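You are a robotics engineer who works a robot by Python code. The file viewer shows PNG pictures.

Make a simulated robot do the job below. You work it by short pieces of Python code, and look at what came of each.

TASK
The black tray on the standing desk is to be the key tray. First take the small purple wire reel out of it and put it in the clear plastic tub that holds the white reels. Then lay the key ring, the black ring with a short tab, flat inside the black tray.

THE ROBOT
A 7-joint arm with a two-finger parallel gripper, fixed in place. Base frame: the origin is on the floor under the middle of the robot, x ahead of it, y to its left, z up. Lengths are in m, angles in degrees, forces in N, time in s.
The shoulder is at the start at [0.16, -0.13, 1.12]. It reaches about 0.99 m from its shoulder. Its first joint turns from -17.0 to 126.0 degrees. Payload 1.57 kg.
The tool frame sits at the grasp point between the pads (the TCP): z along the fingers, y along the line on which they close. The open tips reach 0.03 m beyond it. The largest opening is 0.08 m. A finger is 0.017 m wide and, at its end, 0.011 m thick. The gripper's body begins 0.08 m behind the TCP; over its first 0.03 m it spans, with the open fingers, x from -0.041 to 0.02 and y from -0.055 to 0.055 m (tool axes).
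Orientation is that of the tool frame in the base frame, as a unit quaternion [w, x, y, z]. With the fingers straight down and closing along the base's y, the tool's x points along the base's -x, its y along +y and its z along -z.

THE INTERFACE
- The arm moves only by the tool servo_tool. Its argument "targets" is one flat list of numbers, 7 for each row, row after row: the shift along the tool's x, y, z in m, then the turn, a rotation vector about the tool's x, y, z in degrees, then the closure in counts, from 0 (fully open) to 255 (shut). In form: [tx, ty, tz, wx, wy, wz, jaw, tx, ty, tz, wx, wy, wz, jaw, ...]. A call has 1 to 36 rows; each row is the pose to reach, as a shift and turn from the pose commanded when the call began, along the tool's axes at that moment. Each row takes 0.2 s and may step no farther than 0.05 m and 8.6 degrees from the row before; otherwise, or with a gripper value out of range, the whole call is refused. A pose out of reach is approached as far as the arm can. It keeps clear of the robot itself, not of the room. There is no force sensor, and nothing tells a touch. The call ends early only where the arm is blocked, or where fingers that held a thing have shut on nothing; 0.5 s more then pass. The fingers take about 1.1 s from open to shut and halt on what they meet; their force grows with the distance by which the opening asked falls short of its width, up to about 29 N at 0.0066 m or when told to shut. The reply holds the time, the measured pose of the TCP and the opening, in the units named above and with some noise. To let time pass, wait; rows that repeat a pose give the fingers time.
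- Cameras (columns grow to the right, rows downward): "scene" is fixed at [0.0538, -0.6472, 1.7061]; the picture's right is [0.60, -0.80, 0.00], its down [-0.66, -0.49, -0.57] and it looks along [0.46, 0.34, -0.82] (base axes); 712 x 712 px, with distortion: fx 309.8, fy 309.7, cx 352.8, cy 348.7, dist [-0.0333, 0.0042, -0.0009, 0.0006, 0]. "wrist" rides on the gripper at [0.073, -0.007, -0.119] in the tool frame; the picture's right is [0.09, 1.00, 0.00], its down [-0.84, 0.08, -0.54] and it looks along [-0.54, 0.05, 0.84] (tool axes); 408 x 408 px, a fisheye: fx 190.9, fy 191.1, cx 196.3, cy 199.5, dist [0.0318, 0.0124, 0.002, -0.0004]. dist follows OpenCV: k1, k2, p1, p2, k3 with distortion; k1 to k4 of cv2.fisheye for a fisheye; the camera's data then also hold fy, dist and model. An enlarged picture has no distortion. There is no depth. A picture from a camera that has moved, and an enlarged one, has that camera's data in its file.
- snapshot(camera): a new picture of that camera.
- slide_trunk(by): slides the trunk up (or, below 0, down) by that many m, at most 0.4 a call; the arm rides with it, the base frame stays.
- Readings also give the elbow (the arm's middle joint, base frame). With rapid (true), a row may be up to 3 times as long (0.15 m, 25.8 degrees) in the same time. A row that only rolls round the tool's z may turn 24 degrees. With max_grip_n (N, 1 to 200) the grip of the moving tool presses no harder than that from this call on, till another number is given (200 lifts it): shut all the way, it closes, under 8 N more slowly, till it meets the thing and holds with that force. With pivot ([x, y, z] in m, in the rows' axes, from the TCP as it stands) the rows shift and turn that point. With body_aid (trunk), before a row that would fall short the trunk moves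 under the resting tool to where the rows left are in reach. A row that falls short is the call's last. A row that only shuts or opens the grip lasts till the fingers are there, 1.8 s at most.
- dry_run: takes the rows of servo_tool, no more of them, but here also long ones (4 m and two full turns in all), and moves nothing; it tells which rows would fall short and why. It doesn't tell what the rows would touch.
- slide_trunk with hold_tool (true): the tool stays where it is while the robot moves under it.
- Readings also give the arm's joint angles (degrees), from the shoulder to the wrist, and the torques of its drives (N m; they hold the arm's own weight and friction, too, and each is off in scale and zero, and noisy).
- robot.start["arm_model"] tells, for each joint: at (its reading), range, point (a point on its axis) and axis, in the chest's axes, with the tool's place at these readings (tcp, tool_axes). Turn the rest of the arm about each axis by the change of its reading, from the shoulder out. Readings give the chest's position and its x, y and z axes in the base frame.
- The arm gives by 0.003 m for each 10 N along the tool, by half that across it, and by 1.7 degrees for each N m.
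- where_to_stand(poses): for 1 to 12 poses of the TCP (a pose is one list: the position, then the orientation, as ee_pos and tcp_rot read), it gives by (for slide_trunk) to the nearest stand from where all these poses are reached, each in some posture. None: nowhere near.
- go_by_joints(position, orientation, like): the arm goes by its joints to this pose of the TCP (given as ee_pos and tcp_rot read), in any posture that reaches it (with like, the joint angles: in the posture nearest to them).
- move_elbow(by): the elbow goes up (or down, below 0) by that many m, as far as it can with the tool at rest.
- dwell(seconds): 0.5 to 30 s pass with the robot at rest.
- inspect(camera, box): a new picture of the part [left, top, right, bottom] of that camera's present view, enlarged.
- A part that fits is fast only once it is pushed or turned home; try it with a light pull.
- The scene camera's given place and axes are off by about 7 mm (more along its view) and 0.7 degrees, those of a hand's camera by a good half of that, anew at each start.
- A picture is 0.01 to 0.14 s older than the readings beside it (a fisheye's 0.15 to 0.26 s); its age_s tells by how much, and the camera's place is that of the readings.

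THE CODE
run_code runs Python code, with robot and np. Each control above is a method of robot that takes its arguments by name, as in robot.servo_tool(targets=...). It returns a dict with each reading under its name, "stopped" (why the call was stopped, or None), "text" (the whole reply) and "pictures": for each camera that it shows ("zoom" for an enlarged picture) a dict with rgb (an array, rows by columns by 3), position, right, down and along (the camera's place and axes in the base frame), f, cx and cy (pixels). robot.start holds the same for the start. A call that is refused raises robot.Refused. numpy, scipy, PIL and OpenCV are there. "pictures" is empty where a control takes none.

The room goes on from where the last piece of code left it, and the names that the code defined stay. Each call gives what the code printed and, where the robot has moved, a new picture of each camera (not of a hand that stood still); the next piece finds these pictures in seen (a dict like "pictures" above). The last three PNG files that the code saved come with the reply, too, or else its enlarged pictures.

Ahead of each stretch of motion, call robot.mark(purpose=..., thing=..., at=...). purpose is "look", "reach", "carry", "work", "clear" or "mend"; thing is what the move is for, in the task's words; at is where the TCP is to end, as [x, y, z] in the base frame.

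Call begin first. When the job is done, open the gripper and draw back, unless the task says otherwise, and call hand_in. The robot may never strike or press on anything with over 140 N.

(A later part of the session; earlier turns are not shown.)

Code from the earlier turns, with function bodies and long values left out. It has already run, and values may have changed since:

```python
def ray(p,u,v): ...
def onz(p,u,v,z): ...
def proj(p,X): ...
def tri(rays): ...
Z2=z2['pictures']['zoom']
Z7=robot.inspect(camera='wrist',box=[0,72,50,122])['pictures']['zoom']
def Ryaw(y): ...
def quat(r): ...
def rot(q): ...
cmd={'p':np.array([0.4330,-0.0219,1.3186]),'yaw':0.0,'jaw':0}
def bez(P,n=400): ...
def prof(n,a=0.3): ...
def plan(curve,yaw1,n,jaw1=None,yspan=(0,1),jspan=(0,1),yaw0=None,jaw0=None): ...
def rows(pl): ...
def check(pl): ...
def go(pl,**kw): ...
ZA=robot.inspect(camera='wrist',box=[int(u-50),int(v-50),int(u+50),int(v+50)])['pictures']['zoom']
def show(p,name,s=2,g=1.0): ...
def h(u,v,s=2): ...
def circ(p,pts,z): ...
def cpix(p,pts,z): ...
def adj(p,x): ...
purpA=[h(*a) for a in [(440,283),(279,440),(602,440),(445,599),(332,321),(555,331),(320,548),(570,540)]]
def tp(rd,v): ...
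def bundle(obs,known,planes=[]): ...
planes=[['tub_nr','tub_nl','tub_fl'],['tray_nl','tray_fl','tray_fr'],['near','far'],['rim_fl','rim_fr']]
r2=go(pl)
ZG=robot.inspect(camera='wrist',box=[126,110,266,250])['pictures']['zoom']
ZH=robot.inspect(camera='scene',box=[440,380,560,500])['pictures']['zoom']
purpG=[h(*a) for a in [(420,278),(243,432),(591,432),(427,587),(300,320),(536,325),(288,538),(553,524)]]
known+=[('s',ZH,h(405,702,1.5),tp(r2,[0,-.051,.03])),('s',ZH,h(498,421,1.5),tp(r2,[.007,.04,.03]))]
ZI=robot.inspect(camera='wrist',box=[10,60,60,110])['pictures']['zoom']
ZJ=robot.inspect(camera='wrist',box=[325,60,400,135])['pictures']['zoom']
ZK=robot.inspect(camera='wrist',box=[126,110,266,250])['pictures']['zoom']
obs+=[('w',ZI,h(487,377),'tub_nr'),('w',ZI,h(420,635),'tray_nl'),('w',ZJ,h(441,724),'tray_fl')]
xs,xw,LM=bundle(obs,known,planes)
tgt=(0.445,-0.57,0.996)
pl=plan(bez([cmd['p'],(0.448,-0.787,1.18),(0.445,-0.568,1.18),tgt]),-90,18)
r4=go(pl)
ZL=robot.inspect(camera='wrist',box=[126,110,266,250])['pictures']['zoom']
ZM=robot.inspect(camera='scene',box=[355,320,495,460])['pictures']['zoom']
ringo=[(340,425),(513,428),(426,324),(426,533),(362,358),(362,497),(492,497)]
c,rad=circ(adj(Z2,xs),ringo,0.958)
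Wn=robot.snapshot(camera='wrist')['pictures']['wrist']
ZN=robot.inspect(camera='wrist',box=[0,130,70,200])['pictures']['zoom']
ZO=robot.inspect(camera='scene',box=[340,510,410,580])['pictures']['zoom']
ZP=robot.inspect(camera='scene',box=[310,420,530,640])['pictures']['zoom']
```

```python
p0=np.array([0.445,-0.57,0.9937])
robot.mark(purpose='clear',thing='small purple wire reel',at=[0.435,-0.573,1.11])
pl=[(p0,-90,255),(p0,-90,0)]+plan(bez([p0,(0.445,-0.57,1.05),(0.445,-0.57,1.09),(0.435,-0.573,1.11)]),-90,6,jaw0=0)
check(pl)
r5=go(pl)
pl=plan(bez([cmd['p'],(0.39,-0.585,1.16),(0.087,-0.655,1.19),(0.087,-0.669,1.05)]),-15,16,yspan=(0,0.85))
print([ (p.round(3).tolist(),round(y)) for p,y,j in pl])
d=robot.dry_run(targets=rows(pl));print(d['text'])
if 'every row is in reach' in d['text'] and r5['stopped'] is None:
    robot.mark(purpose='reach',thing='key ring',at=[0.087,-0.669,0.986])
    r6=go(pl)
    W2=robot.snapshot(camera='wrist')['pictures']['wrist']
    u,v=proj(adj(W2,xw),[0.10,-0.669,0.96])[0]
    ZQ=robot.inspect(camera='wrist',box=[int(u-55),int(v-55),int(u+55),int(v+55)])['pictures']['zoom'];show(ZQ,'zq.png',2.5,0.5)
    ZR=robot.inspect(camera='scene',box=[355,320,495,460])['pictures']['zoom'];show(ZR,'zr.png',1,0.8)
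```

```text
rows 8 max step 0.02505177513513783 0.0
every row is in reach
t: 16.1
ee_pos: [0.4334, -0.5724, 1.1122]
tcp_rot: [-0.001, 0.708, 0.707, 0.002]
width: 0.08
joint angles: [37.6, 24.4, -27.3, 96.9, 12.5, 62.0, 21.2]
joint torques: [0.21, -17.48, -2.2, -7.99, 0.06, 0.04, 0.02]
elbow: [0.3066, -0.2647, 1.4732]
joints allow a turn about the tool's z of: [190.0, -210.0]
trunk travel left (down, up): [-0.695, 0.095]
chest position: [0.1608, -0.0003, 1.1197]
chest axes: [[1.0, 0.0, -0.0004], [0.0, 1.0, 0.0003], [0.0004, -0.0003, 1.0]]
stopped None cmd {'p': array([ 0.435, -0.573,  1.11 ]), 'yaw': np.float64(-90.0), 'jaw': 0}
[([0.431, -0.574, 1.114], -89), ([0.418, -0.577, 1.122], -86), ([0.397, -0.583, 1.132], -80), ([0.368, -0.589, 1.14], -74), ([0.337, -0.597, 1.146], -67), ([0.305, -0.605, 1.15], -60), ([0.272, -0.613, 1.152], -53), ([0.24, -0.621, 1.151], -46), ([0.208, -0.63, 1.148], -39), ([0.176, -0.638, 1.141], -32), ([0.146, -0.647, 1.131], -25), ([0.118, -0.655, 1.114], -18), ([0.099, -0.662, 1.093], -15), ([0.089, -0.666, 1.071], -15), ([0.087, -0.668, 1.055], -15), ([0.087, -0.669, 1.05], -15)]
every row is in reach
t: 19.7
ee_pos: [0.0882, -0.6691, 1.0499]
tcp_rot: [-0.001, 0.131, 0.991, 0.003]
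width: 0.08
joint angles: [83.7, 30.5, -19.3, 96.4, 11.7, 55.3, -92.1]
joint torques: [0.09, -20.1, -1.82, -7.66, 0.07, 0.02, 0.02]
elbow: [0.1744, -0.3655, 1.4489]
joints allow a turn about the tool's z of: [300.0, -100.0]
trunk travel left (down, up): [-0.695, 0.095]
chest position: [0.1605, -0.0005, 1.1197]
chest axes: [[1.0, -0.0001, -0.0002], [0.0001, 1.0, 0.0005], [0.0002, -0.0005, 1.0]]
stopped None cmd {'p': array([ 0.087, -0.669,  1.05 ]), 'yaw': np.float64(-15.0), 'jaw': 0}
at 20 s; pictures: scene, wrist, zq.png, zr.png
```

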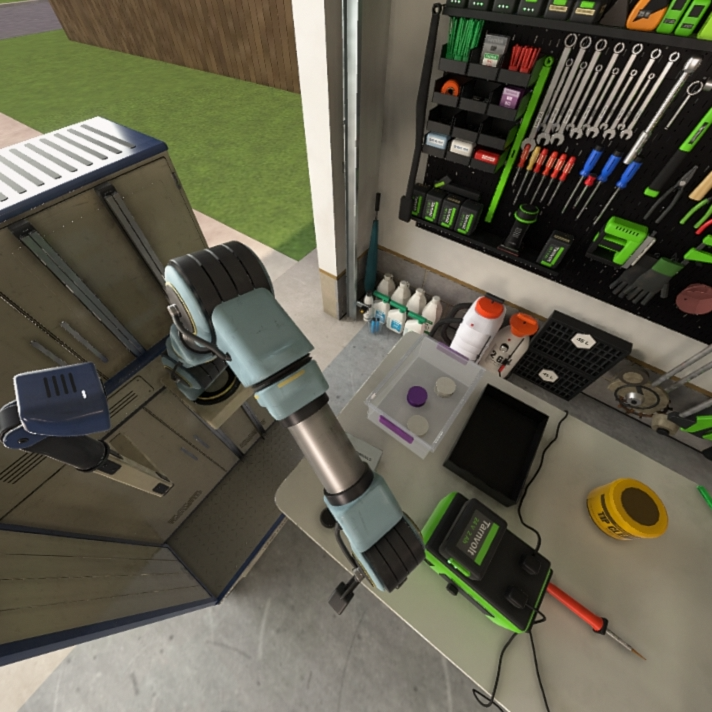

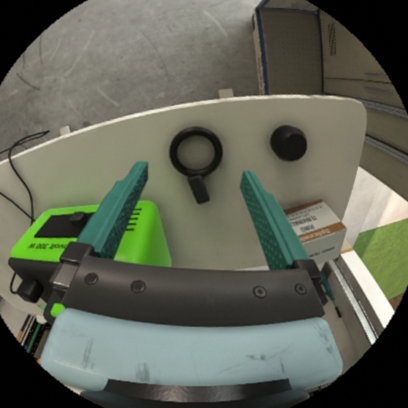

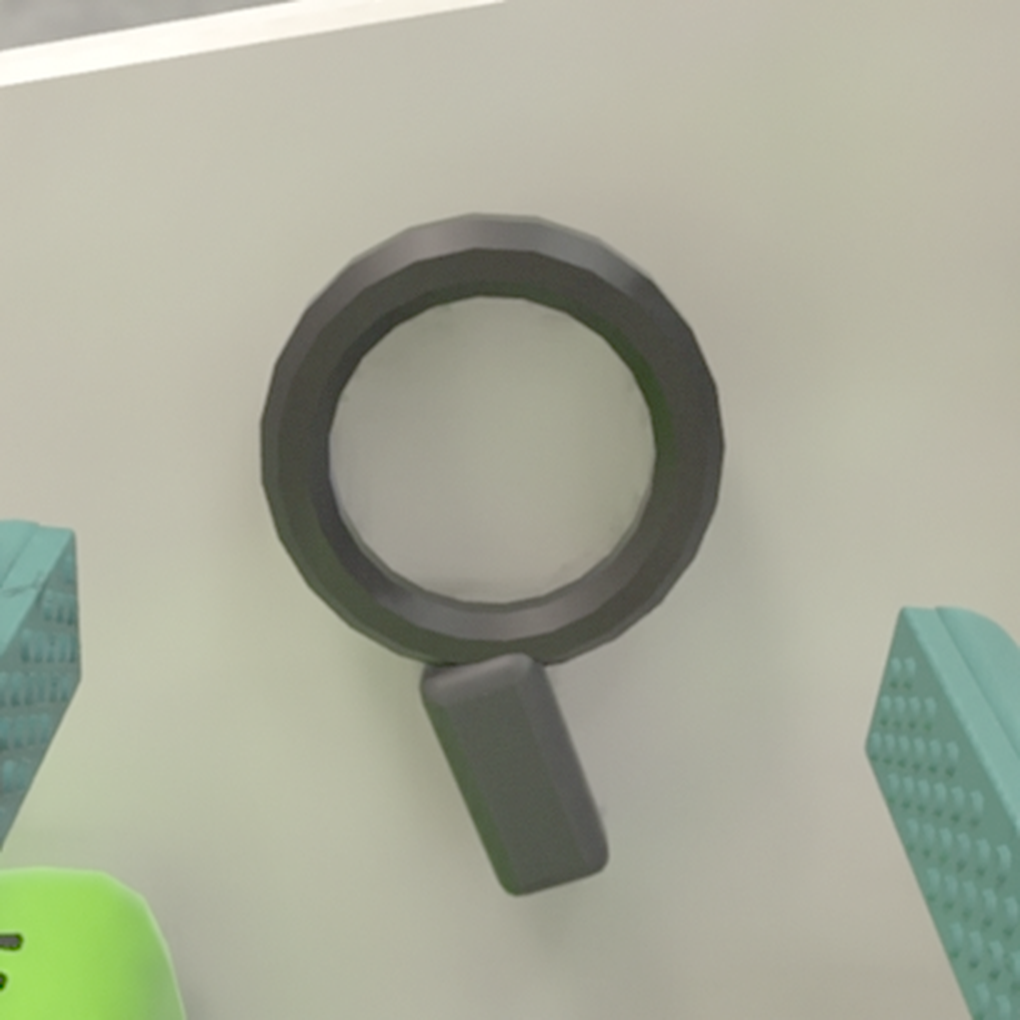

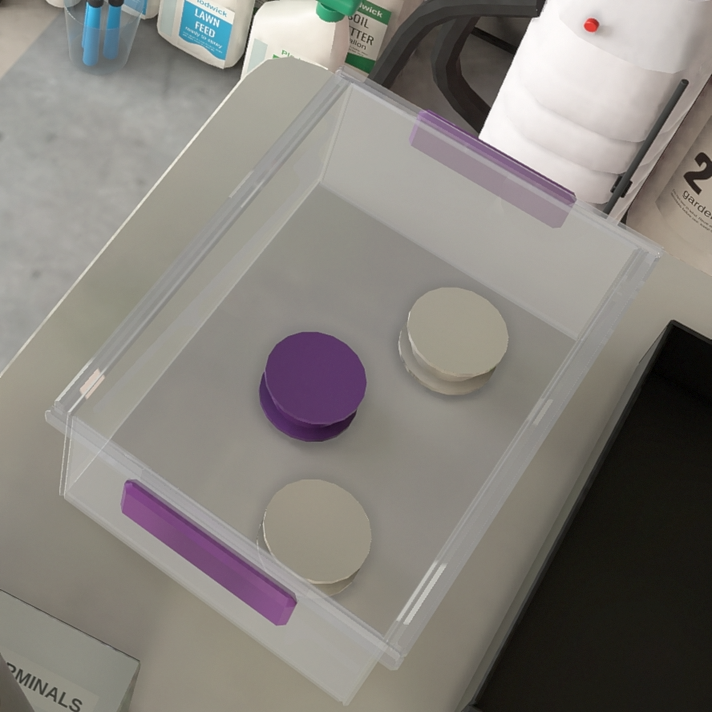

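```python
ringQ=[h(*a,2.5) for a in [(260,426),(262,488),(277,362),(725,446),(716,383),(719,506),(696,560),(279,545)]]
innQ=[h(*a,2.5) for a in [(329,437),(330,479),(655,450),(651,492),(649,408),(341,395)]]
ringO=[h(*a,1.5) for a in [(266,664),(270,592),(711,628),(709,700),(467,383),(521,386),(514,919),(455,914),(318,472),(629,869)]]
topQ=[h(*a,2.5) for a in [(478,248),(533,250),(279,440),(281,495),(705,459),(699,513),(425,260),(586,268)]]
topO=[h(*a,1.5) for a in [(286,660),(290,597),(692,630),(690,694),(470,403),(519,405),(512,892),(459,888)]]
for z in (0.954,0.958,0.962,0.966,0.97):
    print(z,circ(adj(ZQ,xw),ringQ,z),circ(adj(ZO,xs),ringO,z))
    print('   top',circ(adj(ZQ,xw),topQ,z),circ(adj(ZO,xs),topO,z))
ZS=robot.inspect(camera='wrist',box=[270,185,370,285])['pictures']['zoom'];show(ZS,'zs.png',2.5,0.8)
ZT=robot.inspect(camera='wrist',box=[162,118,230,186])['pictures']['zoom'];show(ZT,'zt.png',2.5,0.45)
print(circ(adj(ZR,xs),[(264,378),(367,381),(313,332),(318,427)],0.980))
```

```text
0.954 (array([ 0.0906, -0.6698,  0.954 ]), np.float64(0.0313253377788249)) (array([ 0.0871, -0.6691,  0.954 ]), np.float64(0.031037866936593304))
   top (array([ 0.0911, -0.6698,  0.954 ]), np.float64(0.028776077530866754)) (array([ 0.0874, -0.669 ,  0.954 ]), np.float64(0.028312052930463533))
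0.958 (array([ 0.0893, -0.6695,  0.958 ]), np.float64(0.03072742465160391)) (array([ 0.0869, -0.669 ,  0.958 ]), np.float64(0.030873510700117658))
   top (array([ 0.0897, -0.6696,  0.958 ]), np.float64(0.028226822655250797)) (array([ 0.0872, -0.6689,  0.958 ]), np.float64(0.028162130821574403))
0.962 (array([ 0.0879, -0.6693,  0.962 ]), np.float64(0.030129511524393332)) (array([ 0.0867, -0.6689,  0.962 ]), np.float64(0.030709154463640257))
   top (array([ 0.0883, -0.6694,  0.962 ]), np.float64(0.027677567779619706)) (array([ 0.087 , -0.6688,  0.962 ]), np.float64(0.028012208712673774))
0.966 (array([ 0.0865, -0.6691,  0.966 ]), np.float64(0.029531598397169366)) (array([ 0.0866, -0.6688,  0.966 ]), np.float64(0.030544798227150165))
   top (array([ 0.0869, -0.6692,  0.966 ]), np.float64(0.02712831290400223)) (array([ 0.0868, -0.6686,  0.966 ]), np.float64(0.02786228660377142))
0.97 (array([ 0.0851, -0.6689,  0.97  ]), np.float64(0.02893368526996379)) (array([ 0.0864, -0.6687,  0.97  ]), np.float64(0.030380441990669103))
   top (array([ 0.0855, -0.669 ,  0.97  ]), np.float64(0.02657905802839399)) (array([ 0.0866, -0.6685,  0.97  ]), np.float64(0.02771236449489736))
(array([ 0.4443, -0.5716,  0.98  ]), np.float64(0.026854249760920275))
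at 20 s; pictures: zs.png, zt.png
```

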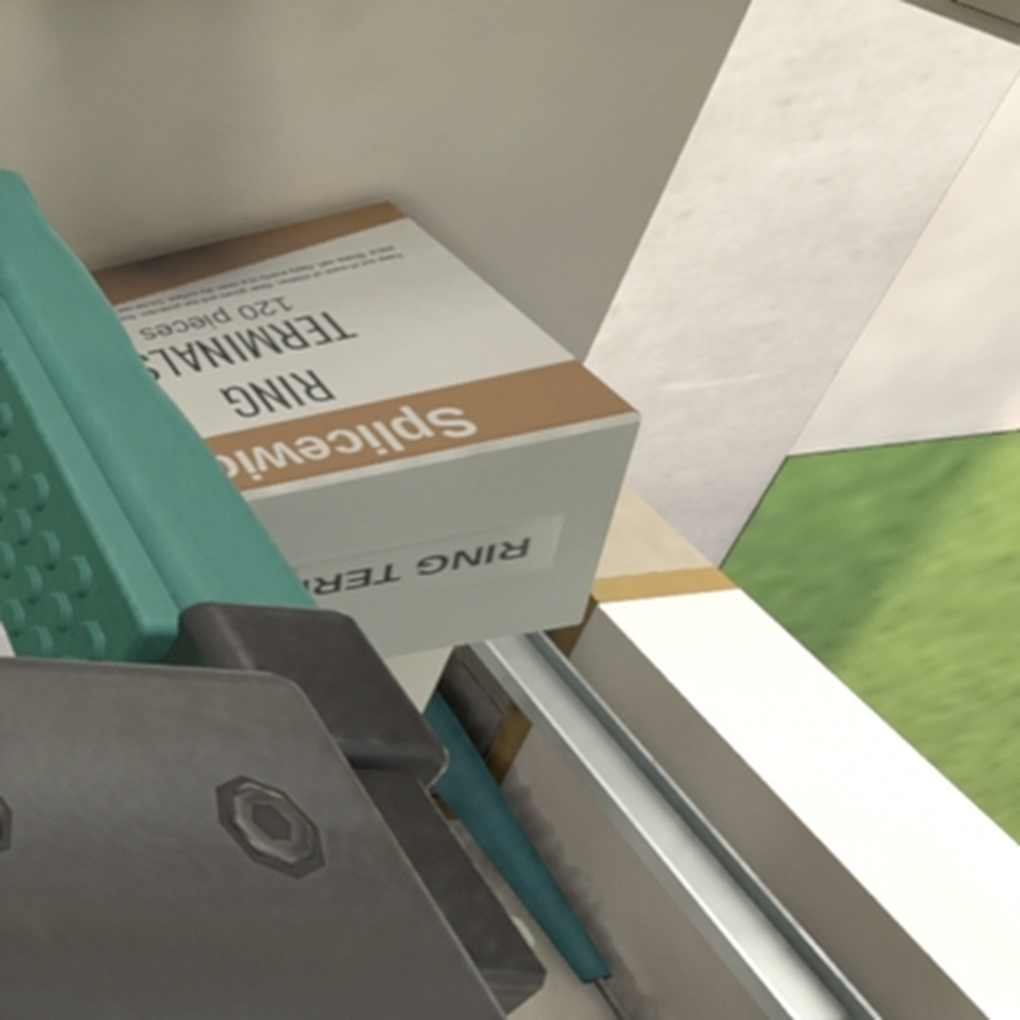

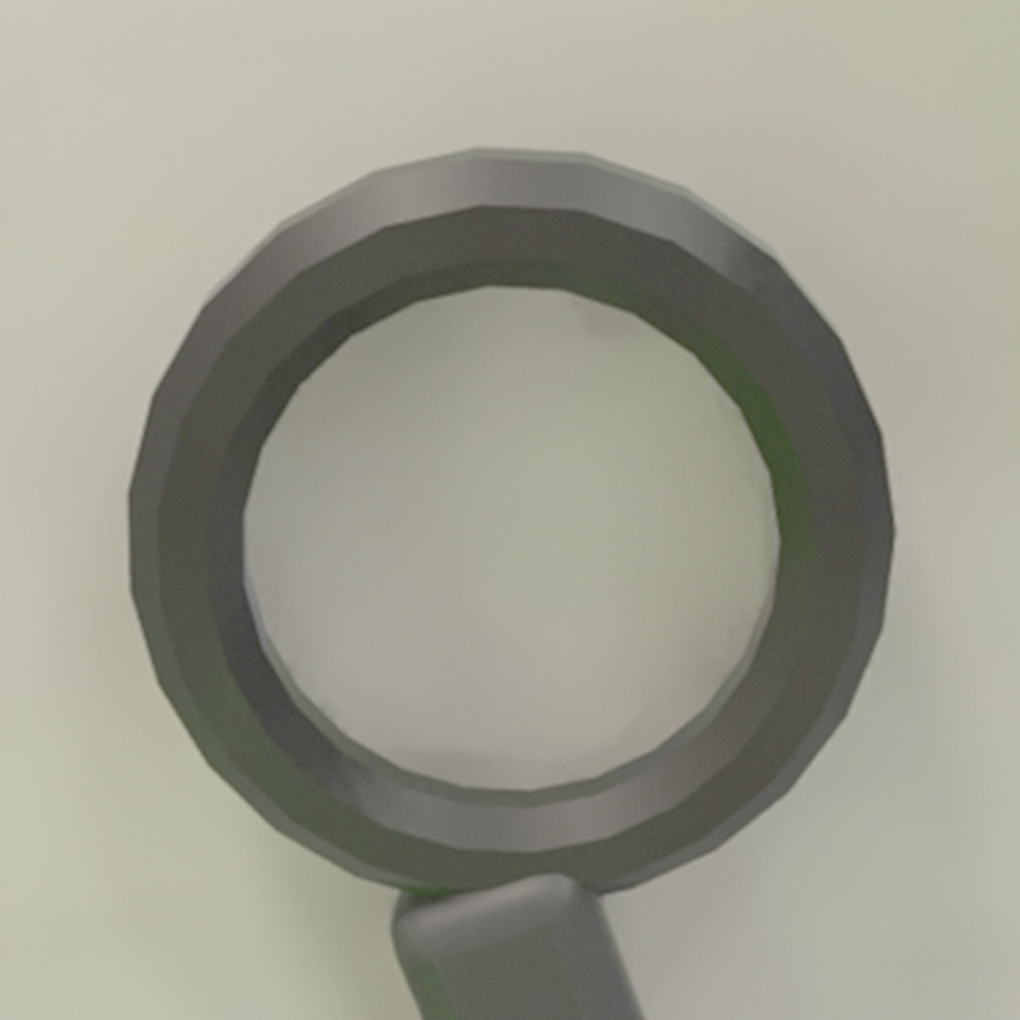

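```python
obs2=obs+[('w',ZS,h(388,201,2.5),'box_b'),('s',ZP,h(113,197,1.5),'box_b'),('w',Z7,h(283,270),'box_b'),
('w',ZS,h(641,415,2.5),'box_t1'),('s',ZP,h(107,157,1.5),'box_t1'),('w',Z7,h(81,150),'box_t1'),
('w',ZS,h(583,621,2.5),'box_t2'),('s',ZP,h(169,50,1.5),'box_t2'),('w',Z7,h(210,365),'box_t2'),
('w',ZQ,cpix(ZQ,ringQ,.96),'ring'),('s',ZO,cpix(ZO,ringO,.96),'ring')]
known2=known+[('s',ZM,h(413,661,1.5),tp(r4,[0,-.0358,.03])),('w',ZQ,h(78,604,2.5),tp(r6,[0,-.04,.03])),('w',ZQ,h(884,679,2.5),tp(r6,[0,.04,.03]))]
planes2=[planes[0]+['box_b']]+planes[1:]+[['box_t1','box_t2']]
xs2,xw2,LM2=bundle(obs2,known2,planes2)
for z in (0.954,0.958,0.962):
    print(z,circ(adj(ZQ,xw2),ringQ,z),circ(adj(ZO,xs2),ringO,z))
purpL=[h(*a) for a in [(400,284),(236,440),(577,430),(412,593),(283,326),(520,331),(280,542),(535,533)]]
for z in (0.98,0.983,0.986): print(circ(adj(ZL,xw2),purpL,z),circ(adj(ZG,xw2),purpG,z))
```

```text
circle [ 0.0862 -0.6692  0.96  ] 0.03121946060995559
circle [ 0.087  -0.6711  0.96  ] 0.03065393349665261
cost 26.54401081902788 xs [-0.0018  0.0017 -0.0031  0.0077  0.0104  0.0136] xw [ 0.0002  0.0006  0.0059 -0.0043  0.0049 -0.006 ]
box_b [ 0.1839 -0.4901  0.9531] [0.0008 0.0009 0.0014]
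box_t1 [ 0.1845 -0.4905  1.0218] [0.0008 0.0009 0.0014]
box_t2 [ 0.2432 -0.4828  1.022 ] [0.0008 0.0009 0.0014]
far [ 0.5134 -0.6189  0.9795] [0.0011 0.0007 0.0019]
near [ 0.3735 -0.6123  0.9794] [0.0011 0.0008 0.002 ]
purple [ 0.4501 -0.7863  0.9811] [0.0008 0.0009 0.002 ]
rim_fl [ 0.5801 -0.5002  1.0459] [0.0016 0.0009 0.002 ]
rim_fr [ 0.572  -0.6851  1.0463] [0.0019 0.0007 0.0024]
ring [ 0.0878 -0.6689  0.9644] [0.0011 0.0008 0.0043]
tray_fl [ 0.5681 -0.7069  1.0033] [0.0014 0.0006 0.0017]
tray_fr [ 0.569  -0.8648  1.0035] [0.0015 0.0011 0.0018]
tray_nl [ 0.3319 -0.7071  1.0034] [0.0007 0.0006 0.0013]
tub_fl [ 0.5725 -0.5101  0.9527] [0.0013 0.0008 0.0016]
tub_nl [ 0.3262 -0.4955  0.9529] [0.0009 0.0009 0.0016]
tub_nr [ 0.3171 -0.664   0.9534] [0.0007 0.0006 0.0014]
[0.3 0.8 0.1 0.1 0.1 0.1 0.3 0.6 1.4 0.3 0.7 0.5 1.1 0.5 1.9 0.3 0.6 0.3
 0.8 0.2 0.4 1.4 1.8 0.5 0.6 1.3 0.5 1.5 1.  0.6 0.7 0.5 0.2 0.2 0.2 0.2
 0.5 0.4 0.4 0.1 1.5 0.9 1.  0.9 0.2 1.3 1.4 1.9 1.6]
0.954 (array([ 0.0914, -0.6691,  0.954 ]), np.float64(0.03147596379867563)) (array([ 0.0883, -0.6695,  0.954 ]), np.float64(0.030971579717800717))
0.958 (array([ 0.09  , -0.6689,  0.958 ]), np.float64(0.030877738648958562)) (array([ 0.0881, -0.6693,  0.958 ]), np.float64(0.0308071962619026))
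0.962 (array([ 0.0886, -0.6687,  0.962 ]), np.float64(0.030279513499244966)) (array([ 0.0879, -0.6692,  0.962 ]), np.float64(0.030642812806015))
(array([ 0.4467, -0.5726,  0.98  ]), np.float64(0.02573859230142273)) (array([ 0.4504, -0.7868,  0.98  ]), np.float64(0.025906939128844585))
(array([ 0.4466, -0.5709,  0.983 ]), np.float64(0.025153015709973674)) (array([ 0.4502, -0.7852,  0.983 ]), np.float64(0.025317553264673404))
(array([ 0.4464, -0.5693,  0.986 ]), np.float64(0.024567439118530814)) (array([ 0.45  , -0.7836,  0.986 ]), np.float64(0.02472816740050404))
at 20 s; pictures: none, as the robot has not moved
```

```python
tgt=(0.089,-0.669,0.984)
robot.mark(purpose='reach',thing='key ring',at=list(tgt))
pl=plan(bez([cmd['p'],(0.089,-0.669,1.02),tgt]),-15,7)
r7=go(pl)
ZU=robot.inspect(camera='wrist',box=[126,105,266,245])['pictures']['zoom'];show(ZU,'zu.png',2.5,0.6)
```

```text
t: 21.2
ee_pos: [0.0884, -0.6688, 0.9875]
tcp_rot: [-0.001, 0.131, 0.991, 0.0]
width: 0.0799
joint angles: [83.9, 35.4, -18.8, 99.7, 14.7, 47.3, -94.3]
joint torques: [-0.45, -17.85, -1.25, -5.0, 0.16, 0.23, -0.05]
elbow: [0.1765, -0.3916, 1.4253]
joints allow a turn about the tool's z of: [300.0, -110.0]
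trunk travel left (down, up): [-0.695, 0.095]
chest position: [0.1605, -0.0004, 1.12]
chest axes: [[1.0, 0.0, -0.0001], [0.0, 1.0, 0.0003], [0.0001, -0.0003, 1.0]]
stopped None cmd {'p': array([ 0.089, -0.669,  0.984]), 'yaw': np.float64(-15.0), 'jaw': 0}
at 21 s; pictures: scene, wrist, zu.png
```

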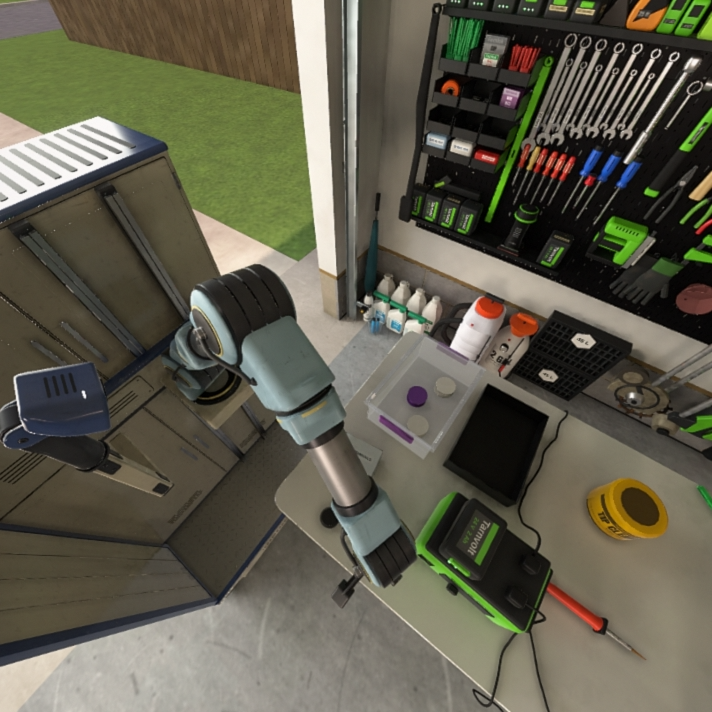

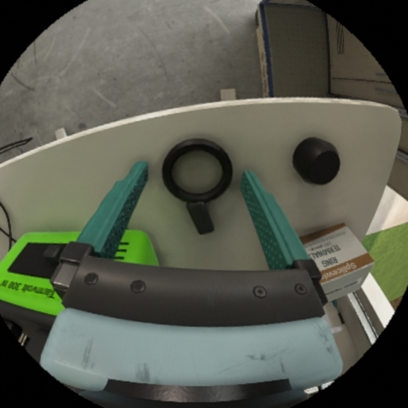

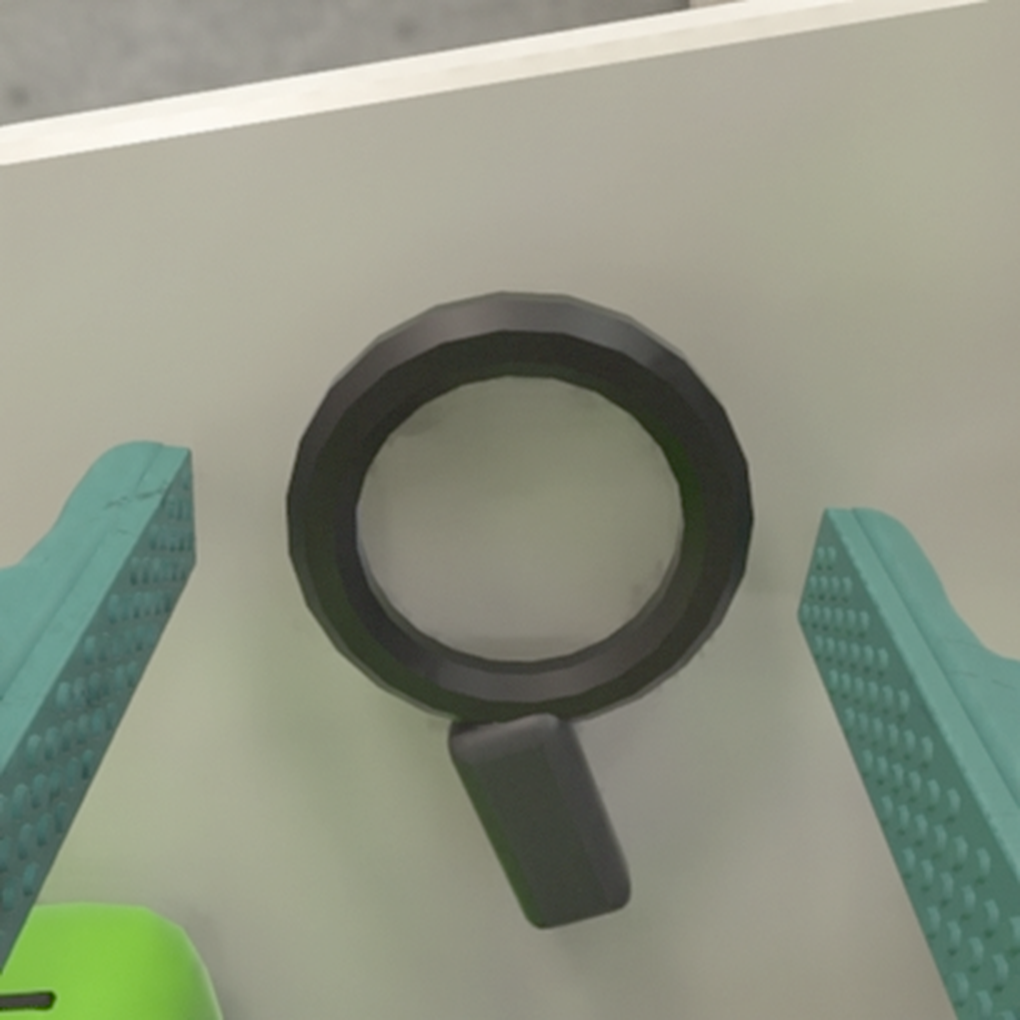

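```python
ZV=robot.inspect(camera='wrist',box=[152,125,242,215])['pictures']['zoom'];show(ZV,'zv.png',2.5,0.5)
def ring_edges(p,c0,x,z):
    q=adj(p,x);g=p['rgb'].astype(float).mean(2)
    from scipy.ndimage import map_coordinates
    out=[];inn=[]
    for a in np.radians(np.r_[30:320:3]):
        rr=np.linspace(0.012,0.037,500)
        P=np.c_[c0[0]+rr*np.cos(a),c0[1]+rr*np.sin(a),np.full(500,z)]
        uv=proj(q,P);val=map_coordinates(g,[uv[:,1],uv[:,0]],order=1)
        th=(np.median(val[:60])+val.min())/2
        k=np.where(val<th)[0]
        out.append(uv[k[-1]]);inn.append(uv[k[0]])
    return out,inn
E={n:(p,x,ring_edges(p,(0.089,-0.669),x,0.959)) for n,p,x in [('hover',ZT,xw2),('down',ZV,xw2),('scene',ZO,xs2)]}
for z in (0.954,0.958,0.962,0.966):
    for n,(p,x,(o,i)) in E.items():
        a=circ(adj(p,x),o,z);b=circ(adj(p,x),i,z);print(z,n,a[0],round(a[1],5),round(b[1],5),round((a[1]+b[1])/2,5))
ZW=robot.inspect(camera='wrist',box=[115,145,175,205])['pictures']['zoom'];show(ZW,'zw.png',2,0.7)
ZX=robot.inspect(camera='scene',box=[320,480,460,620])['pictures']['zoom'];show(ZX,'zx.png',1.3,0.7)
print(ZV['position'],ZT['position'])
```

```text
0.954 hover [ 0.0913 -0.6691  0.954 ] 0.03099 0.02129 0.02614
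0.954 down [ 0.0907 -0.6687  0.954 ] 0.03037 0.02069 0.02553
0.954 scene [ 0.0887 -0.6693  0.954 ] 0.03066 0.02149 0.02608
0.958 hover [ 0.0899 -0.6688  0.958 ] 0.0304 0.02088 0.02564
0.958 down [ 0.0888 -0.6685  0.958 ] 0.02955 0.02013 0.02484
0.958 scene [ 0.0885 -0.6692  0.958 ] 0.0305 0.02138 0.02594
0.962 hover [ 0.0885 -0.6686  0.962 ] 0.02981 0.02048 0.02514
0.962 down [ 0.0869 -0.6682  0.962 ] 0.02873 0.01957 0.02415
0.962 scene [ 0.0883 -0.6691  0.962 ] 0.03034 0.02126 0.0258
0.966 hover [ 0.0872 -0.6684  0.966 ] 0.02922 0.02007 0.02465
0.966 down [ 0.085  -0.6679  0.966 ] 0.02791 0.01901 0.02346
0.966 scene [ 0.0881 -0.669   0.966 ] 0.03017 0.02115 0.02566
[ 0.0167 -0.6577  1.1065] [ 0.0145 -0.6577  1.1691]
at 21 s; pictures: zv.png, zw.png, zx.png
```

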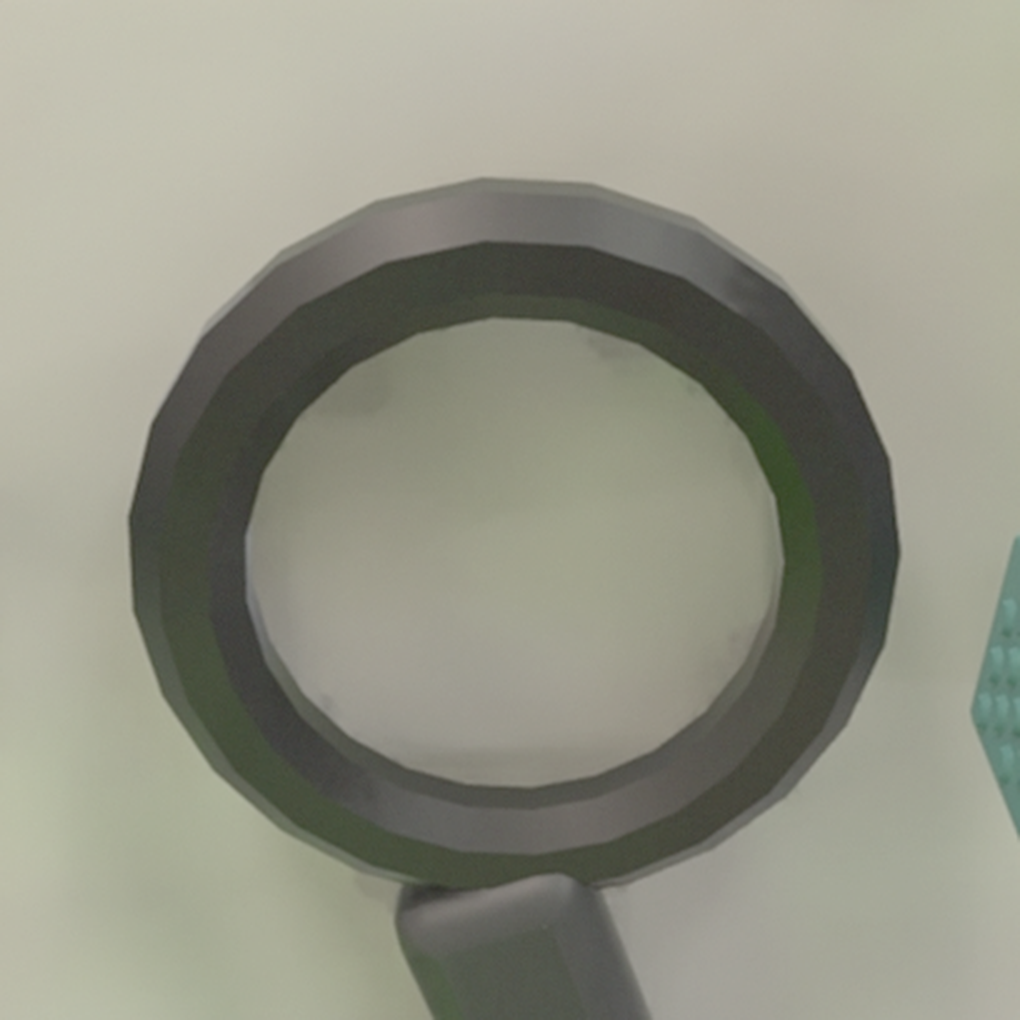

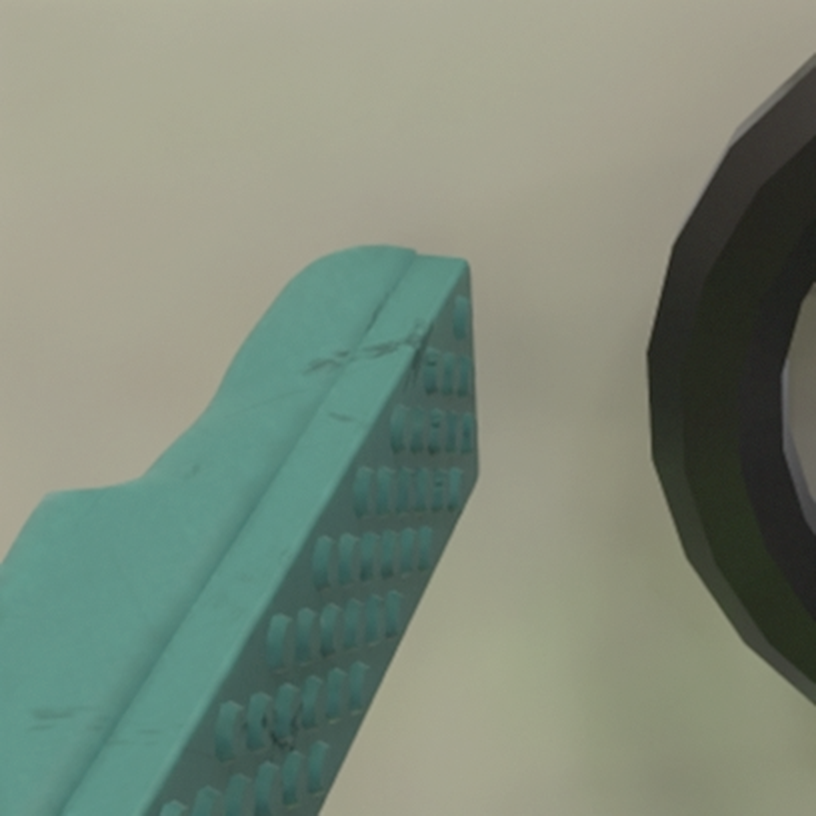

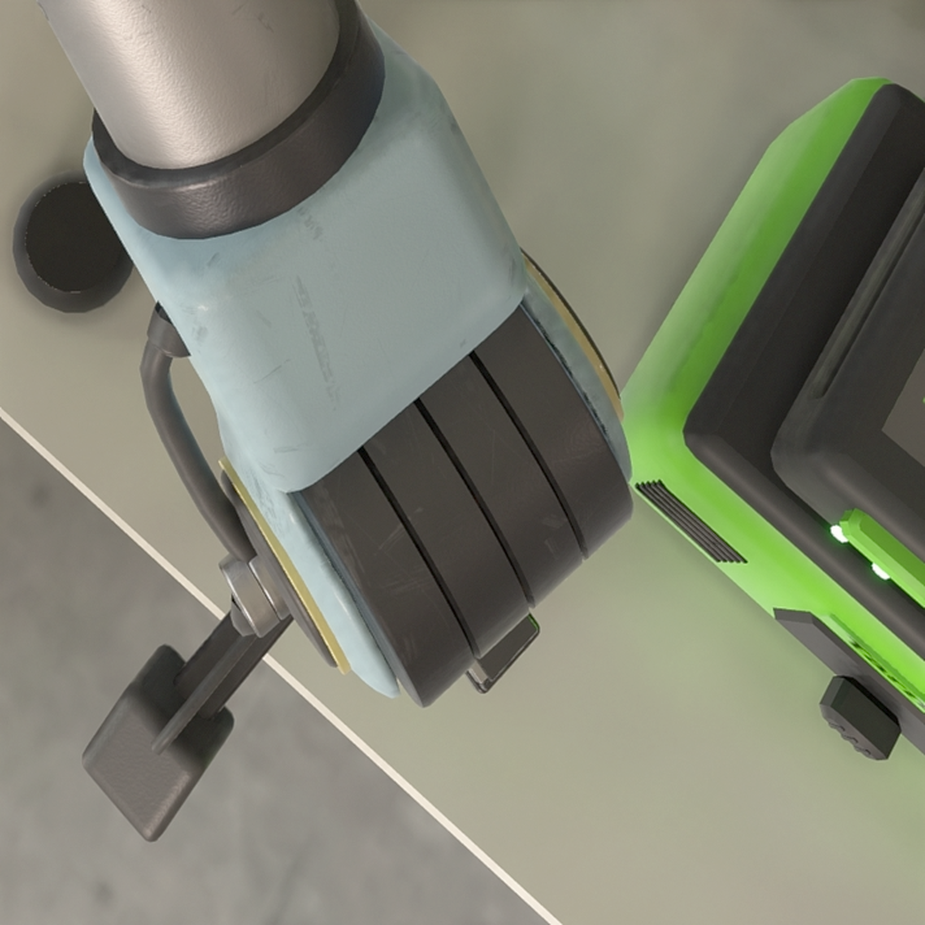

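```python
print(ZV['age_s'],ZT['age_s'])
p1=np.array([0.089,-0.669,0.9878])
robot.mark(purpose='reach',thing='key ring',at=p1.tolist())
r8=go([(p1,-15,0),(p1,-15,255)],max_grip_n=15)
ZY=robot.inspect(camera='wrist',box=[126,105,266,245])['pictures']['zoom'];show(ZY,'zy.png',2.5,0.6)
```

```text
0.222 0.243
t: 22.5
ee_pos: [0.0888, -0.6688, 0.9882]
tcp_rot: [-0.001, 0.131, 0.991, 0.0]
width: 0.064
joint angles: [83.8, 35.3, -18.8, 99.6, 14.5, 47.6, -94.2]
joint torques: [0.57, -21.01, -2.28, -7.15, -0.01, 0.09, 0.01]
elbow: [0.178, -0.3904, 1.4281]
joints allow a turn about the tool's z of: [300.0, -110.0]
trunk travel left (down, up): [-0.695, 0.095]
chest position: [0.1605, -0.0006, 1.1198]
chest axes: [[1.0, 0.0, -0.0002], [0.0, 1.0, 0.0005], [0.0002, -0.0005, 1.0]]
stopped None cmd {'p': array([ 0.089 , -0.669 ,  0.9878]), 'yaw': -15, 'jaw': 255}
at 23 s; pictures: scene, wrist, zy.png
```

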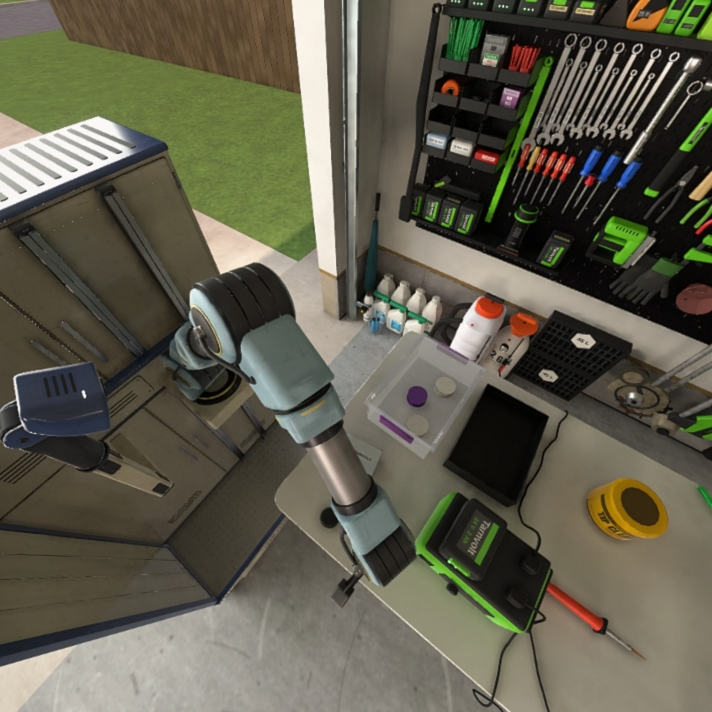

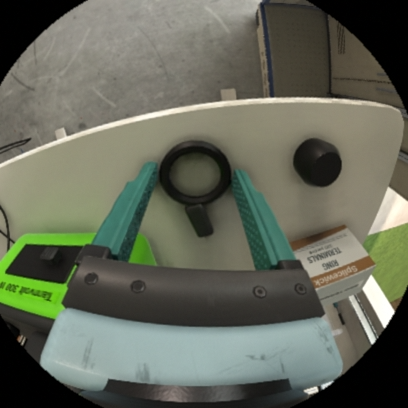

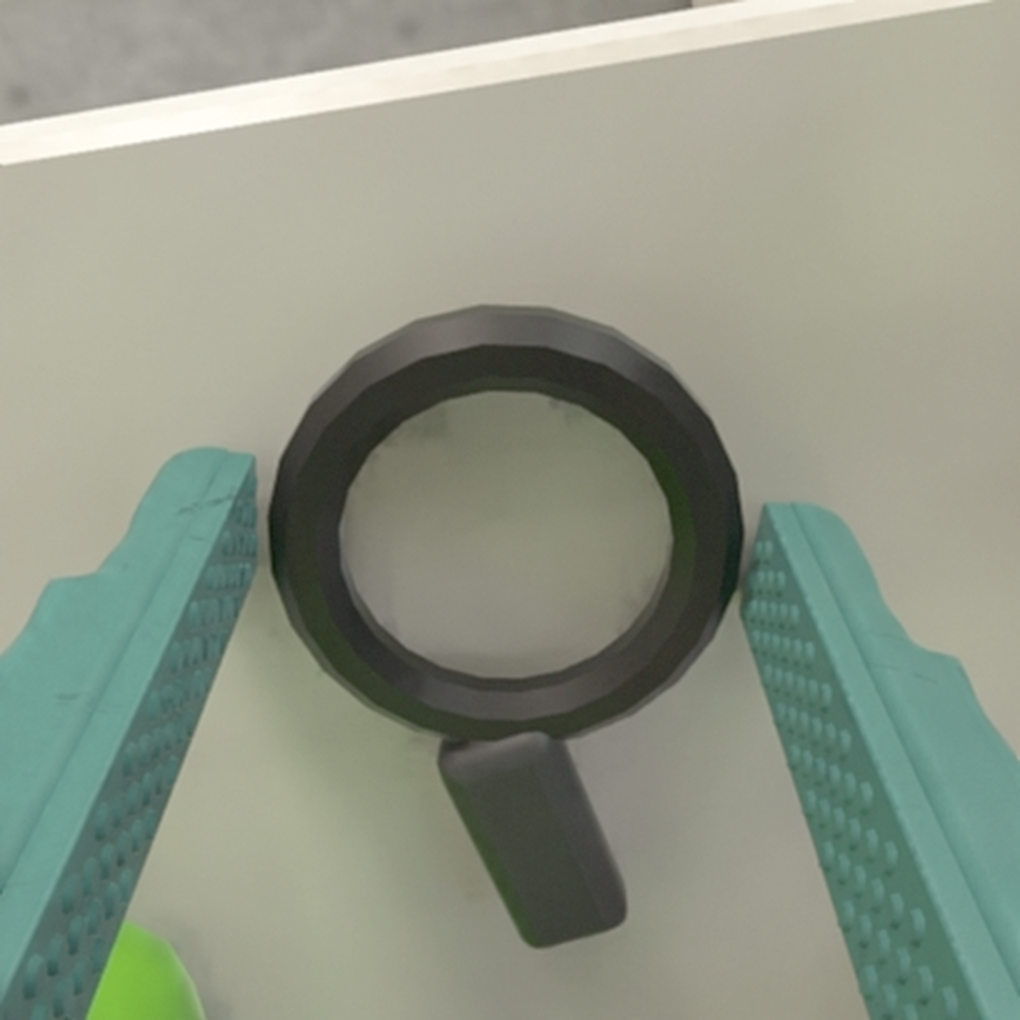

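```python
robot.mark(purpose='carry',thing='key ring',at=[0.433,-0.786,0.992])
pl=plan(bez([cmd['p'],(0.089,-0.669,1.02),(0.093,-0.669,1.045)]),-15,5)
r9=go(pl)
ZY2=robot.inspect(camera='wrist',box=[126,105,266,245])['pictures']['zoom'];show(ZY2,'zy2.png',2.5,0.6)
ZZ=robot.inspect(camera='wrist',box=[0,215,110,325])['pictures']['zoom'];show(ZZ,'zz.png',2.5,0.6)
```

```text
t: 23.9
ee_pos: [0.092, -0.6679, 1.0455]
tcp_rot: [-0.001, 0.131, 0.991, 0.0]
width: 0.064
joint angles: [82.7, 30.7, -19.9, 97.0, 12.2, 54.6, -92.1]
joint torques: [0.4, -20.08, -2.08, -7.72, 0.03, 0.07, -0.01]
elbow: [0.177, -0.3657, 1.4468]
joints allow a turn about the tool's z of: [300.0, -110.0]
trunk travel left (down, up): [-0.695, 0.095]
chest position: [0.1605, -0.0005, 1.1198]
chest axes: [[1.0, 0.0, -0.0002], [0.0, 1.0, 0.0005], [0.0002, -0.0005, 1.0]]
stopped None cmd {'p': array([ 0.093, -0.669,  1.045]), 'yaw': np.float64(-15.0), 'jaw': 255}
at 24 s; pictures: scene, wrist, zy2.png, zz.png
```

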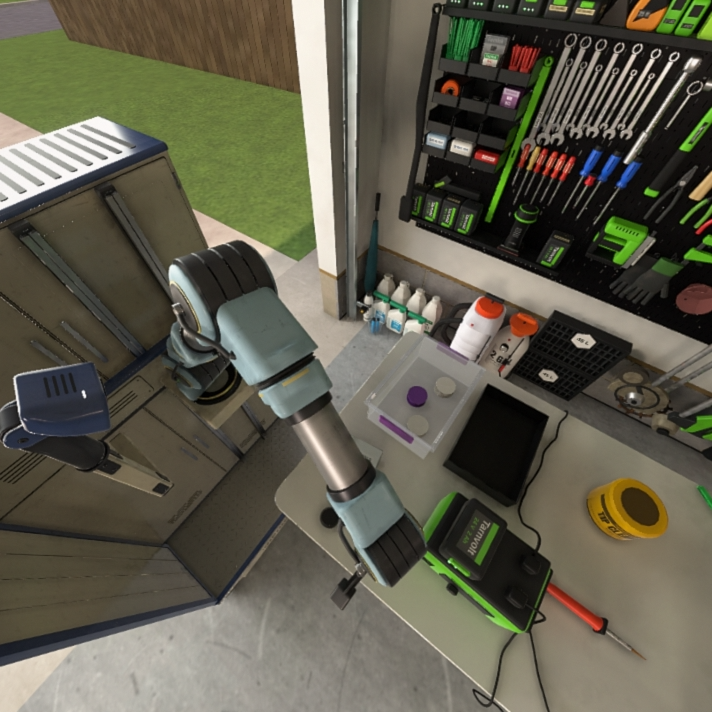

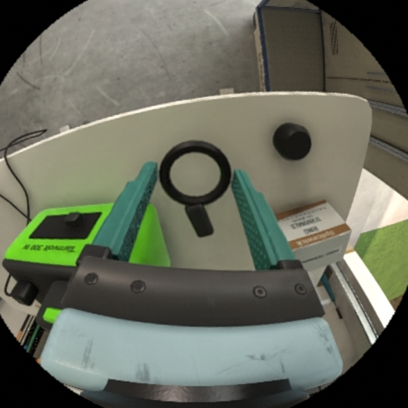

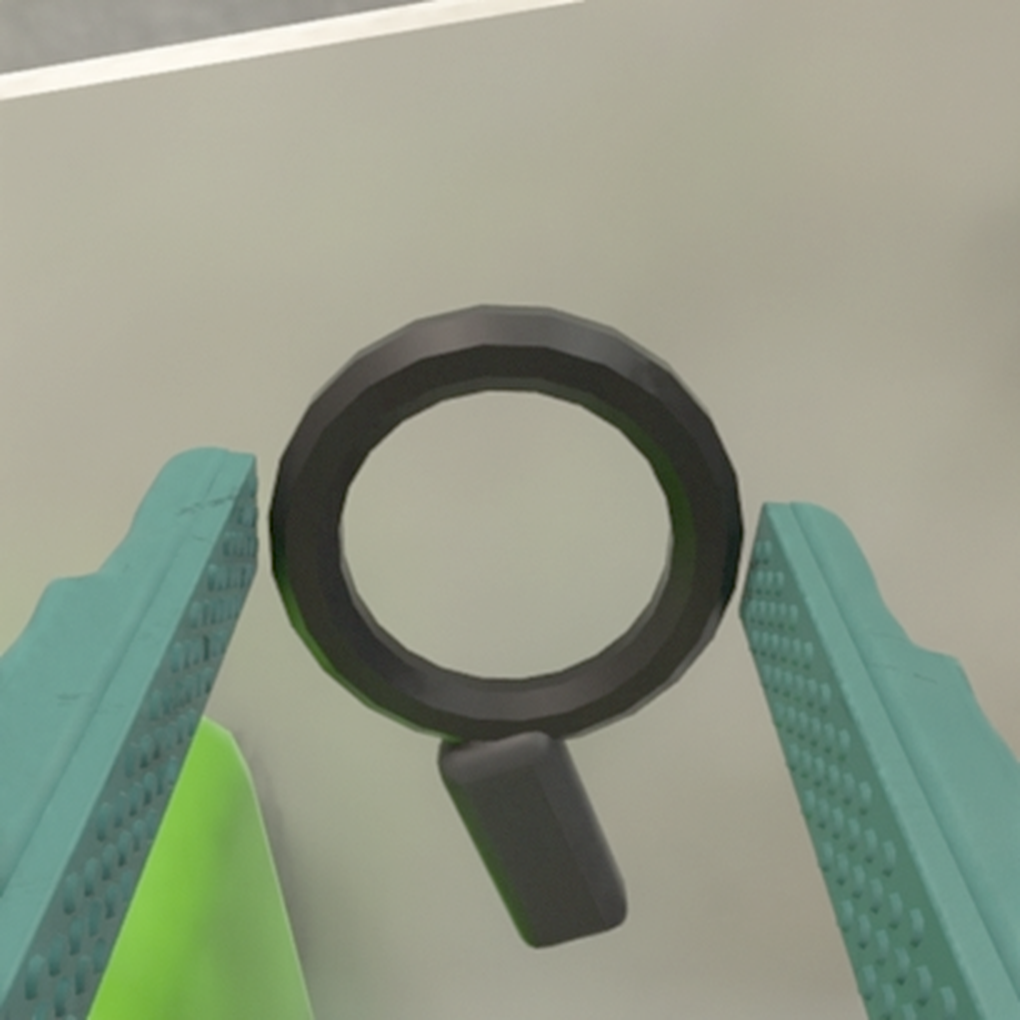

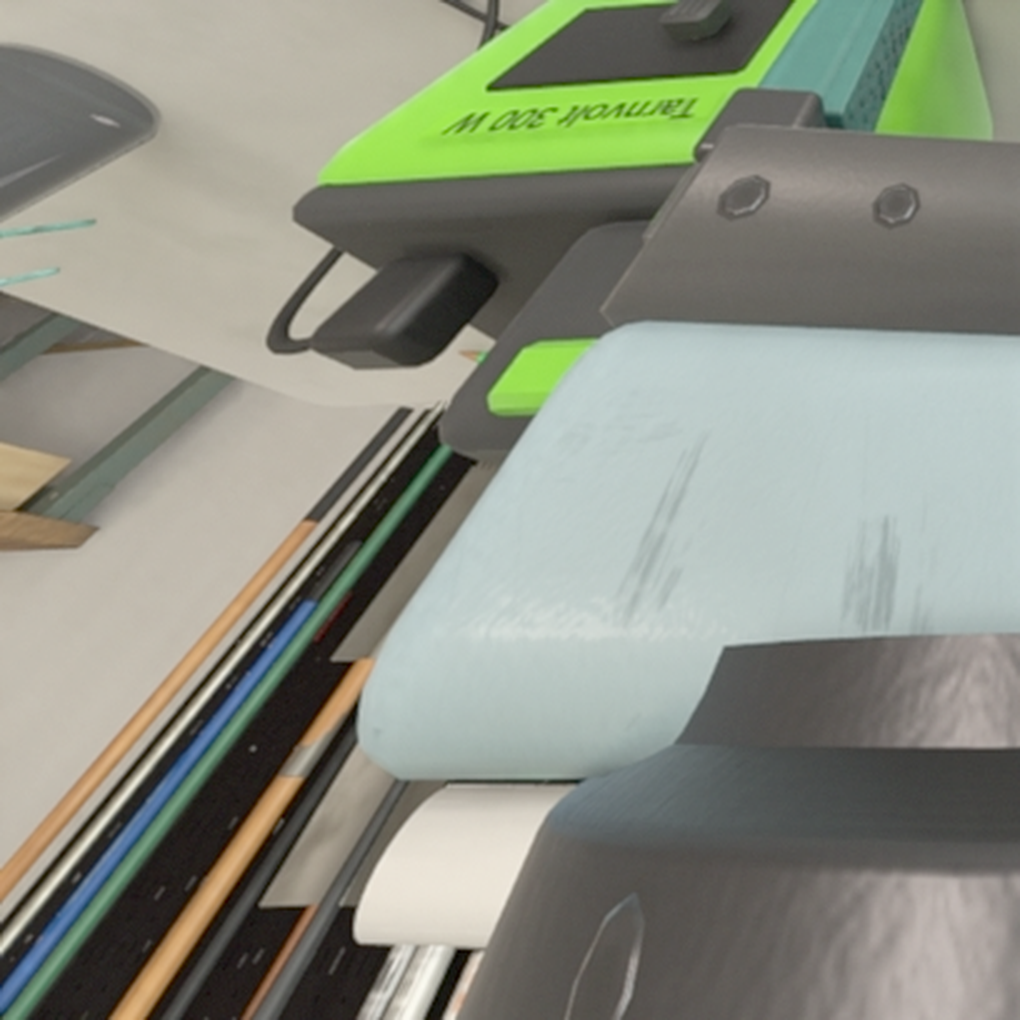

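```python
b=tri([ray(adj(ZZ,xw2),*h(452,445,2.5)),ray(adj(ZP,xs2),*h(818,755,1.5))]);print('battery corner',b)
s=tri([ray(adj(ZZ,xw2),*h(322,182,2.5)),ray(adj(ZP,xs2),*h(1030,1018,1.5))]);print('station corner',s)
for uv in [(617,612),(775,370),(938,495)]: print('battery',onz(adj(ZP,xs2),*h(*uv,1.5),b[0][2]))
for uv in [(552,603),(702,343)]: print('station',onz(adj(ZP,xs2),*h(*uv,1.5),s[0][2]))
tgt=(0.435,-0.786,0.9925)
pl=plan(bez([cmd['p'],(0.11,-0.665,1.17),(0.30,-0.66,1.19),(0.435,-0.786,1.20),(0.435,-0.786,1.12),tgt]),-15,21)
for p in pl: print(p[0])
check(pl)
```

```text
battery corner (array([ 0.1496, -0.8177,  1.128 ]), [0.0022, 0.0022])
station corner (array([ 0.1334, -0.9217,  1.0645]), [0.0, 0.0])
battery [ 0.145  -0.7489  1.128 ]
battery [ 0.2467 -0.7625  1.128 ]
battery [ 0.2425 -0.8253  1.128 ]
station [ 0.1436 -0.7388  1.0645]
station [ 0.2602 -0.7466  1.0645]
[ 0.0936 -0.6689  1.0491]
[ 0.0964 -0.6685  1.0608]
[ 0.1037 -0.668   1.0787]
[ 0.118  -0.6681  1.0996]
[ 0.1398 -0.6695  1.1198]
[ 0.1671 -0.6731  1.137 ]
[ 0.197  -0.6787  1.1502]
[ 0.2279 -0.6863  1.1597]
[ 0.2591 -0.6956  1.1661]
[ 0.2902 -0.7067  1.1694]
[ 0.3209 -0.7193  1.1693]
[ 0.3507 -0.7334  1.1651]
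[ 0.3786 -0.7483  1.1554]
[ 0.4029 -0.7629  1.1383]
[ 0.4204 -0.7747  1.1129]
[ 0.4298 -0.7817  1.0828]
[ 0.4336 -0.7848  1.0534]
[ 0.4347 -0.7858  1.028 ]
[ 0.435  -0.786   1.0087]
[ 0.435  -0.786   0.9966]
[ 0.435  -0.786   0.9925]
rows 21 max step 0.03318993902217119 0.0
every row is in reach
at 24 s; pictures: scene, wrist
```

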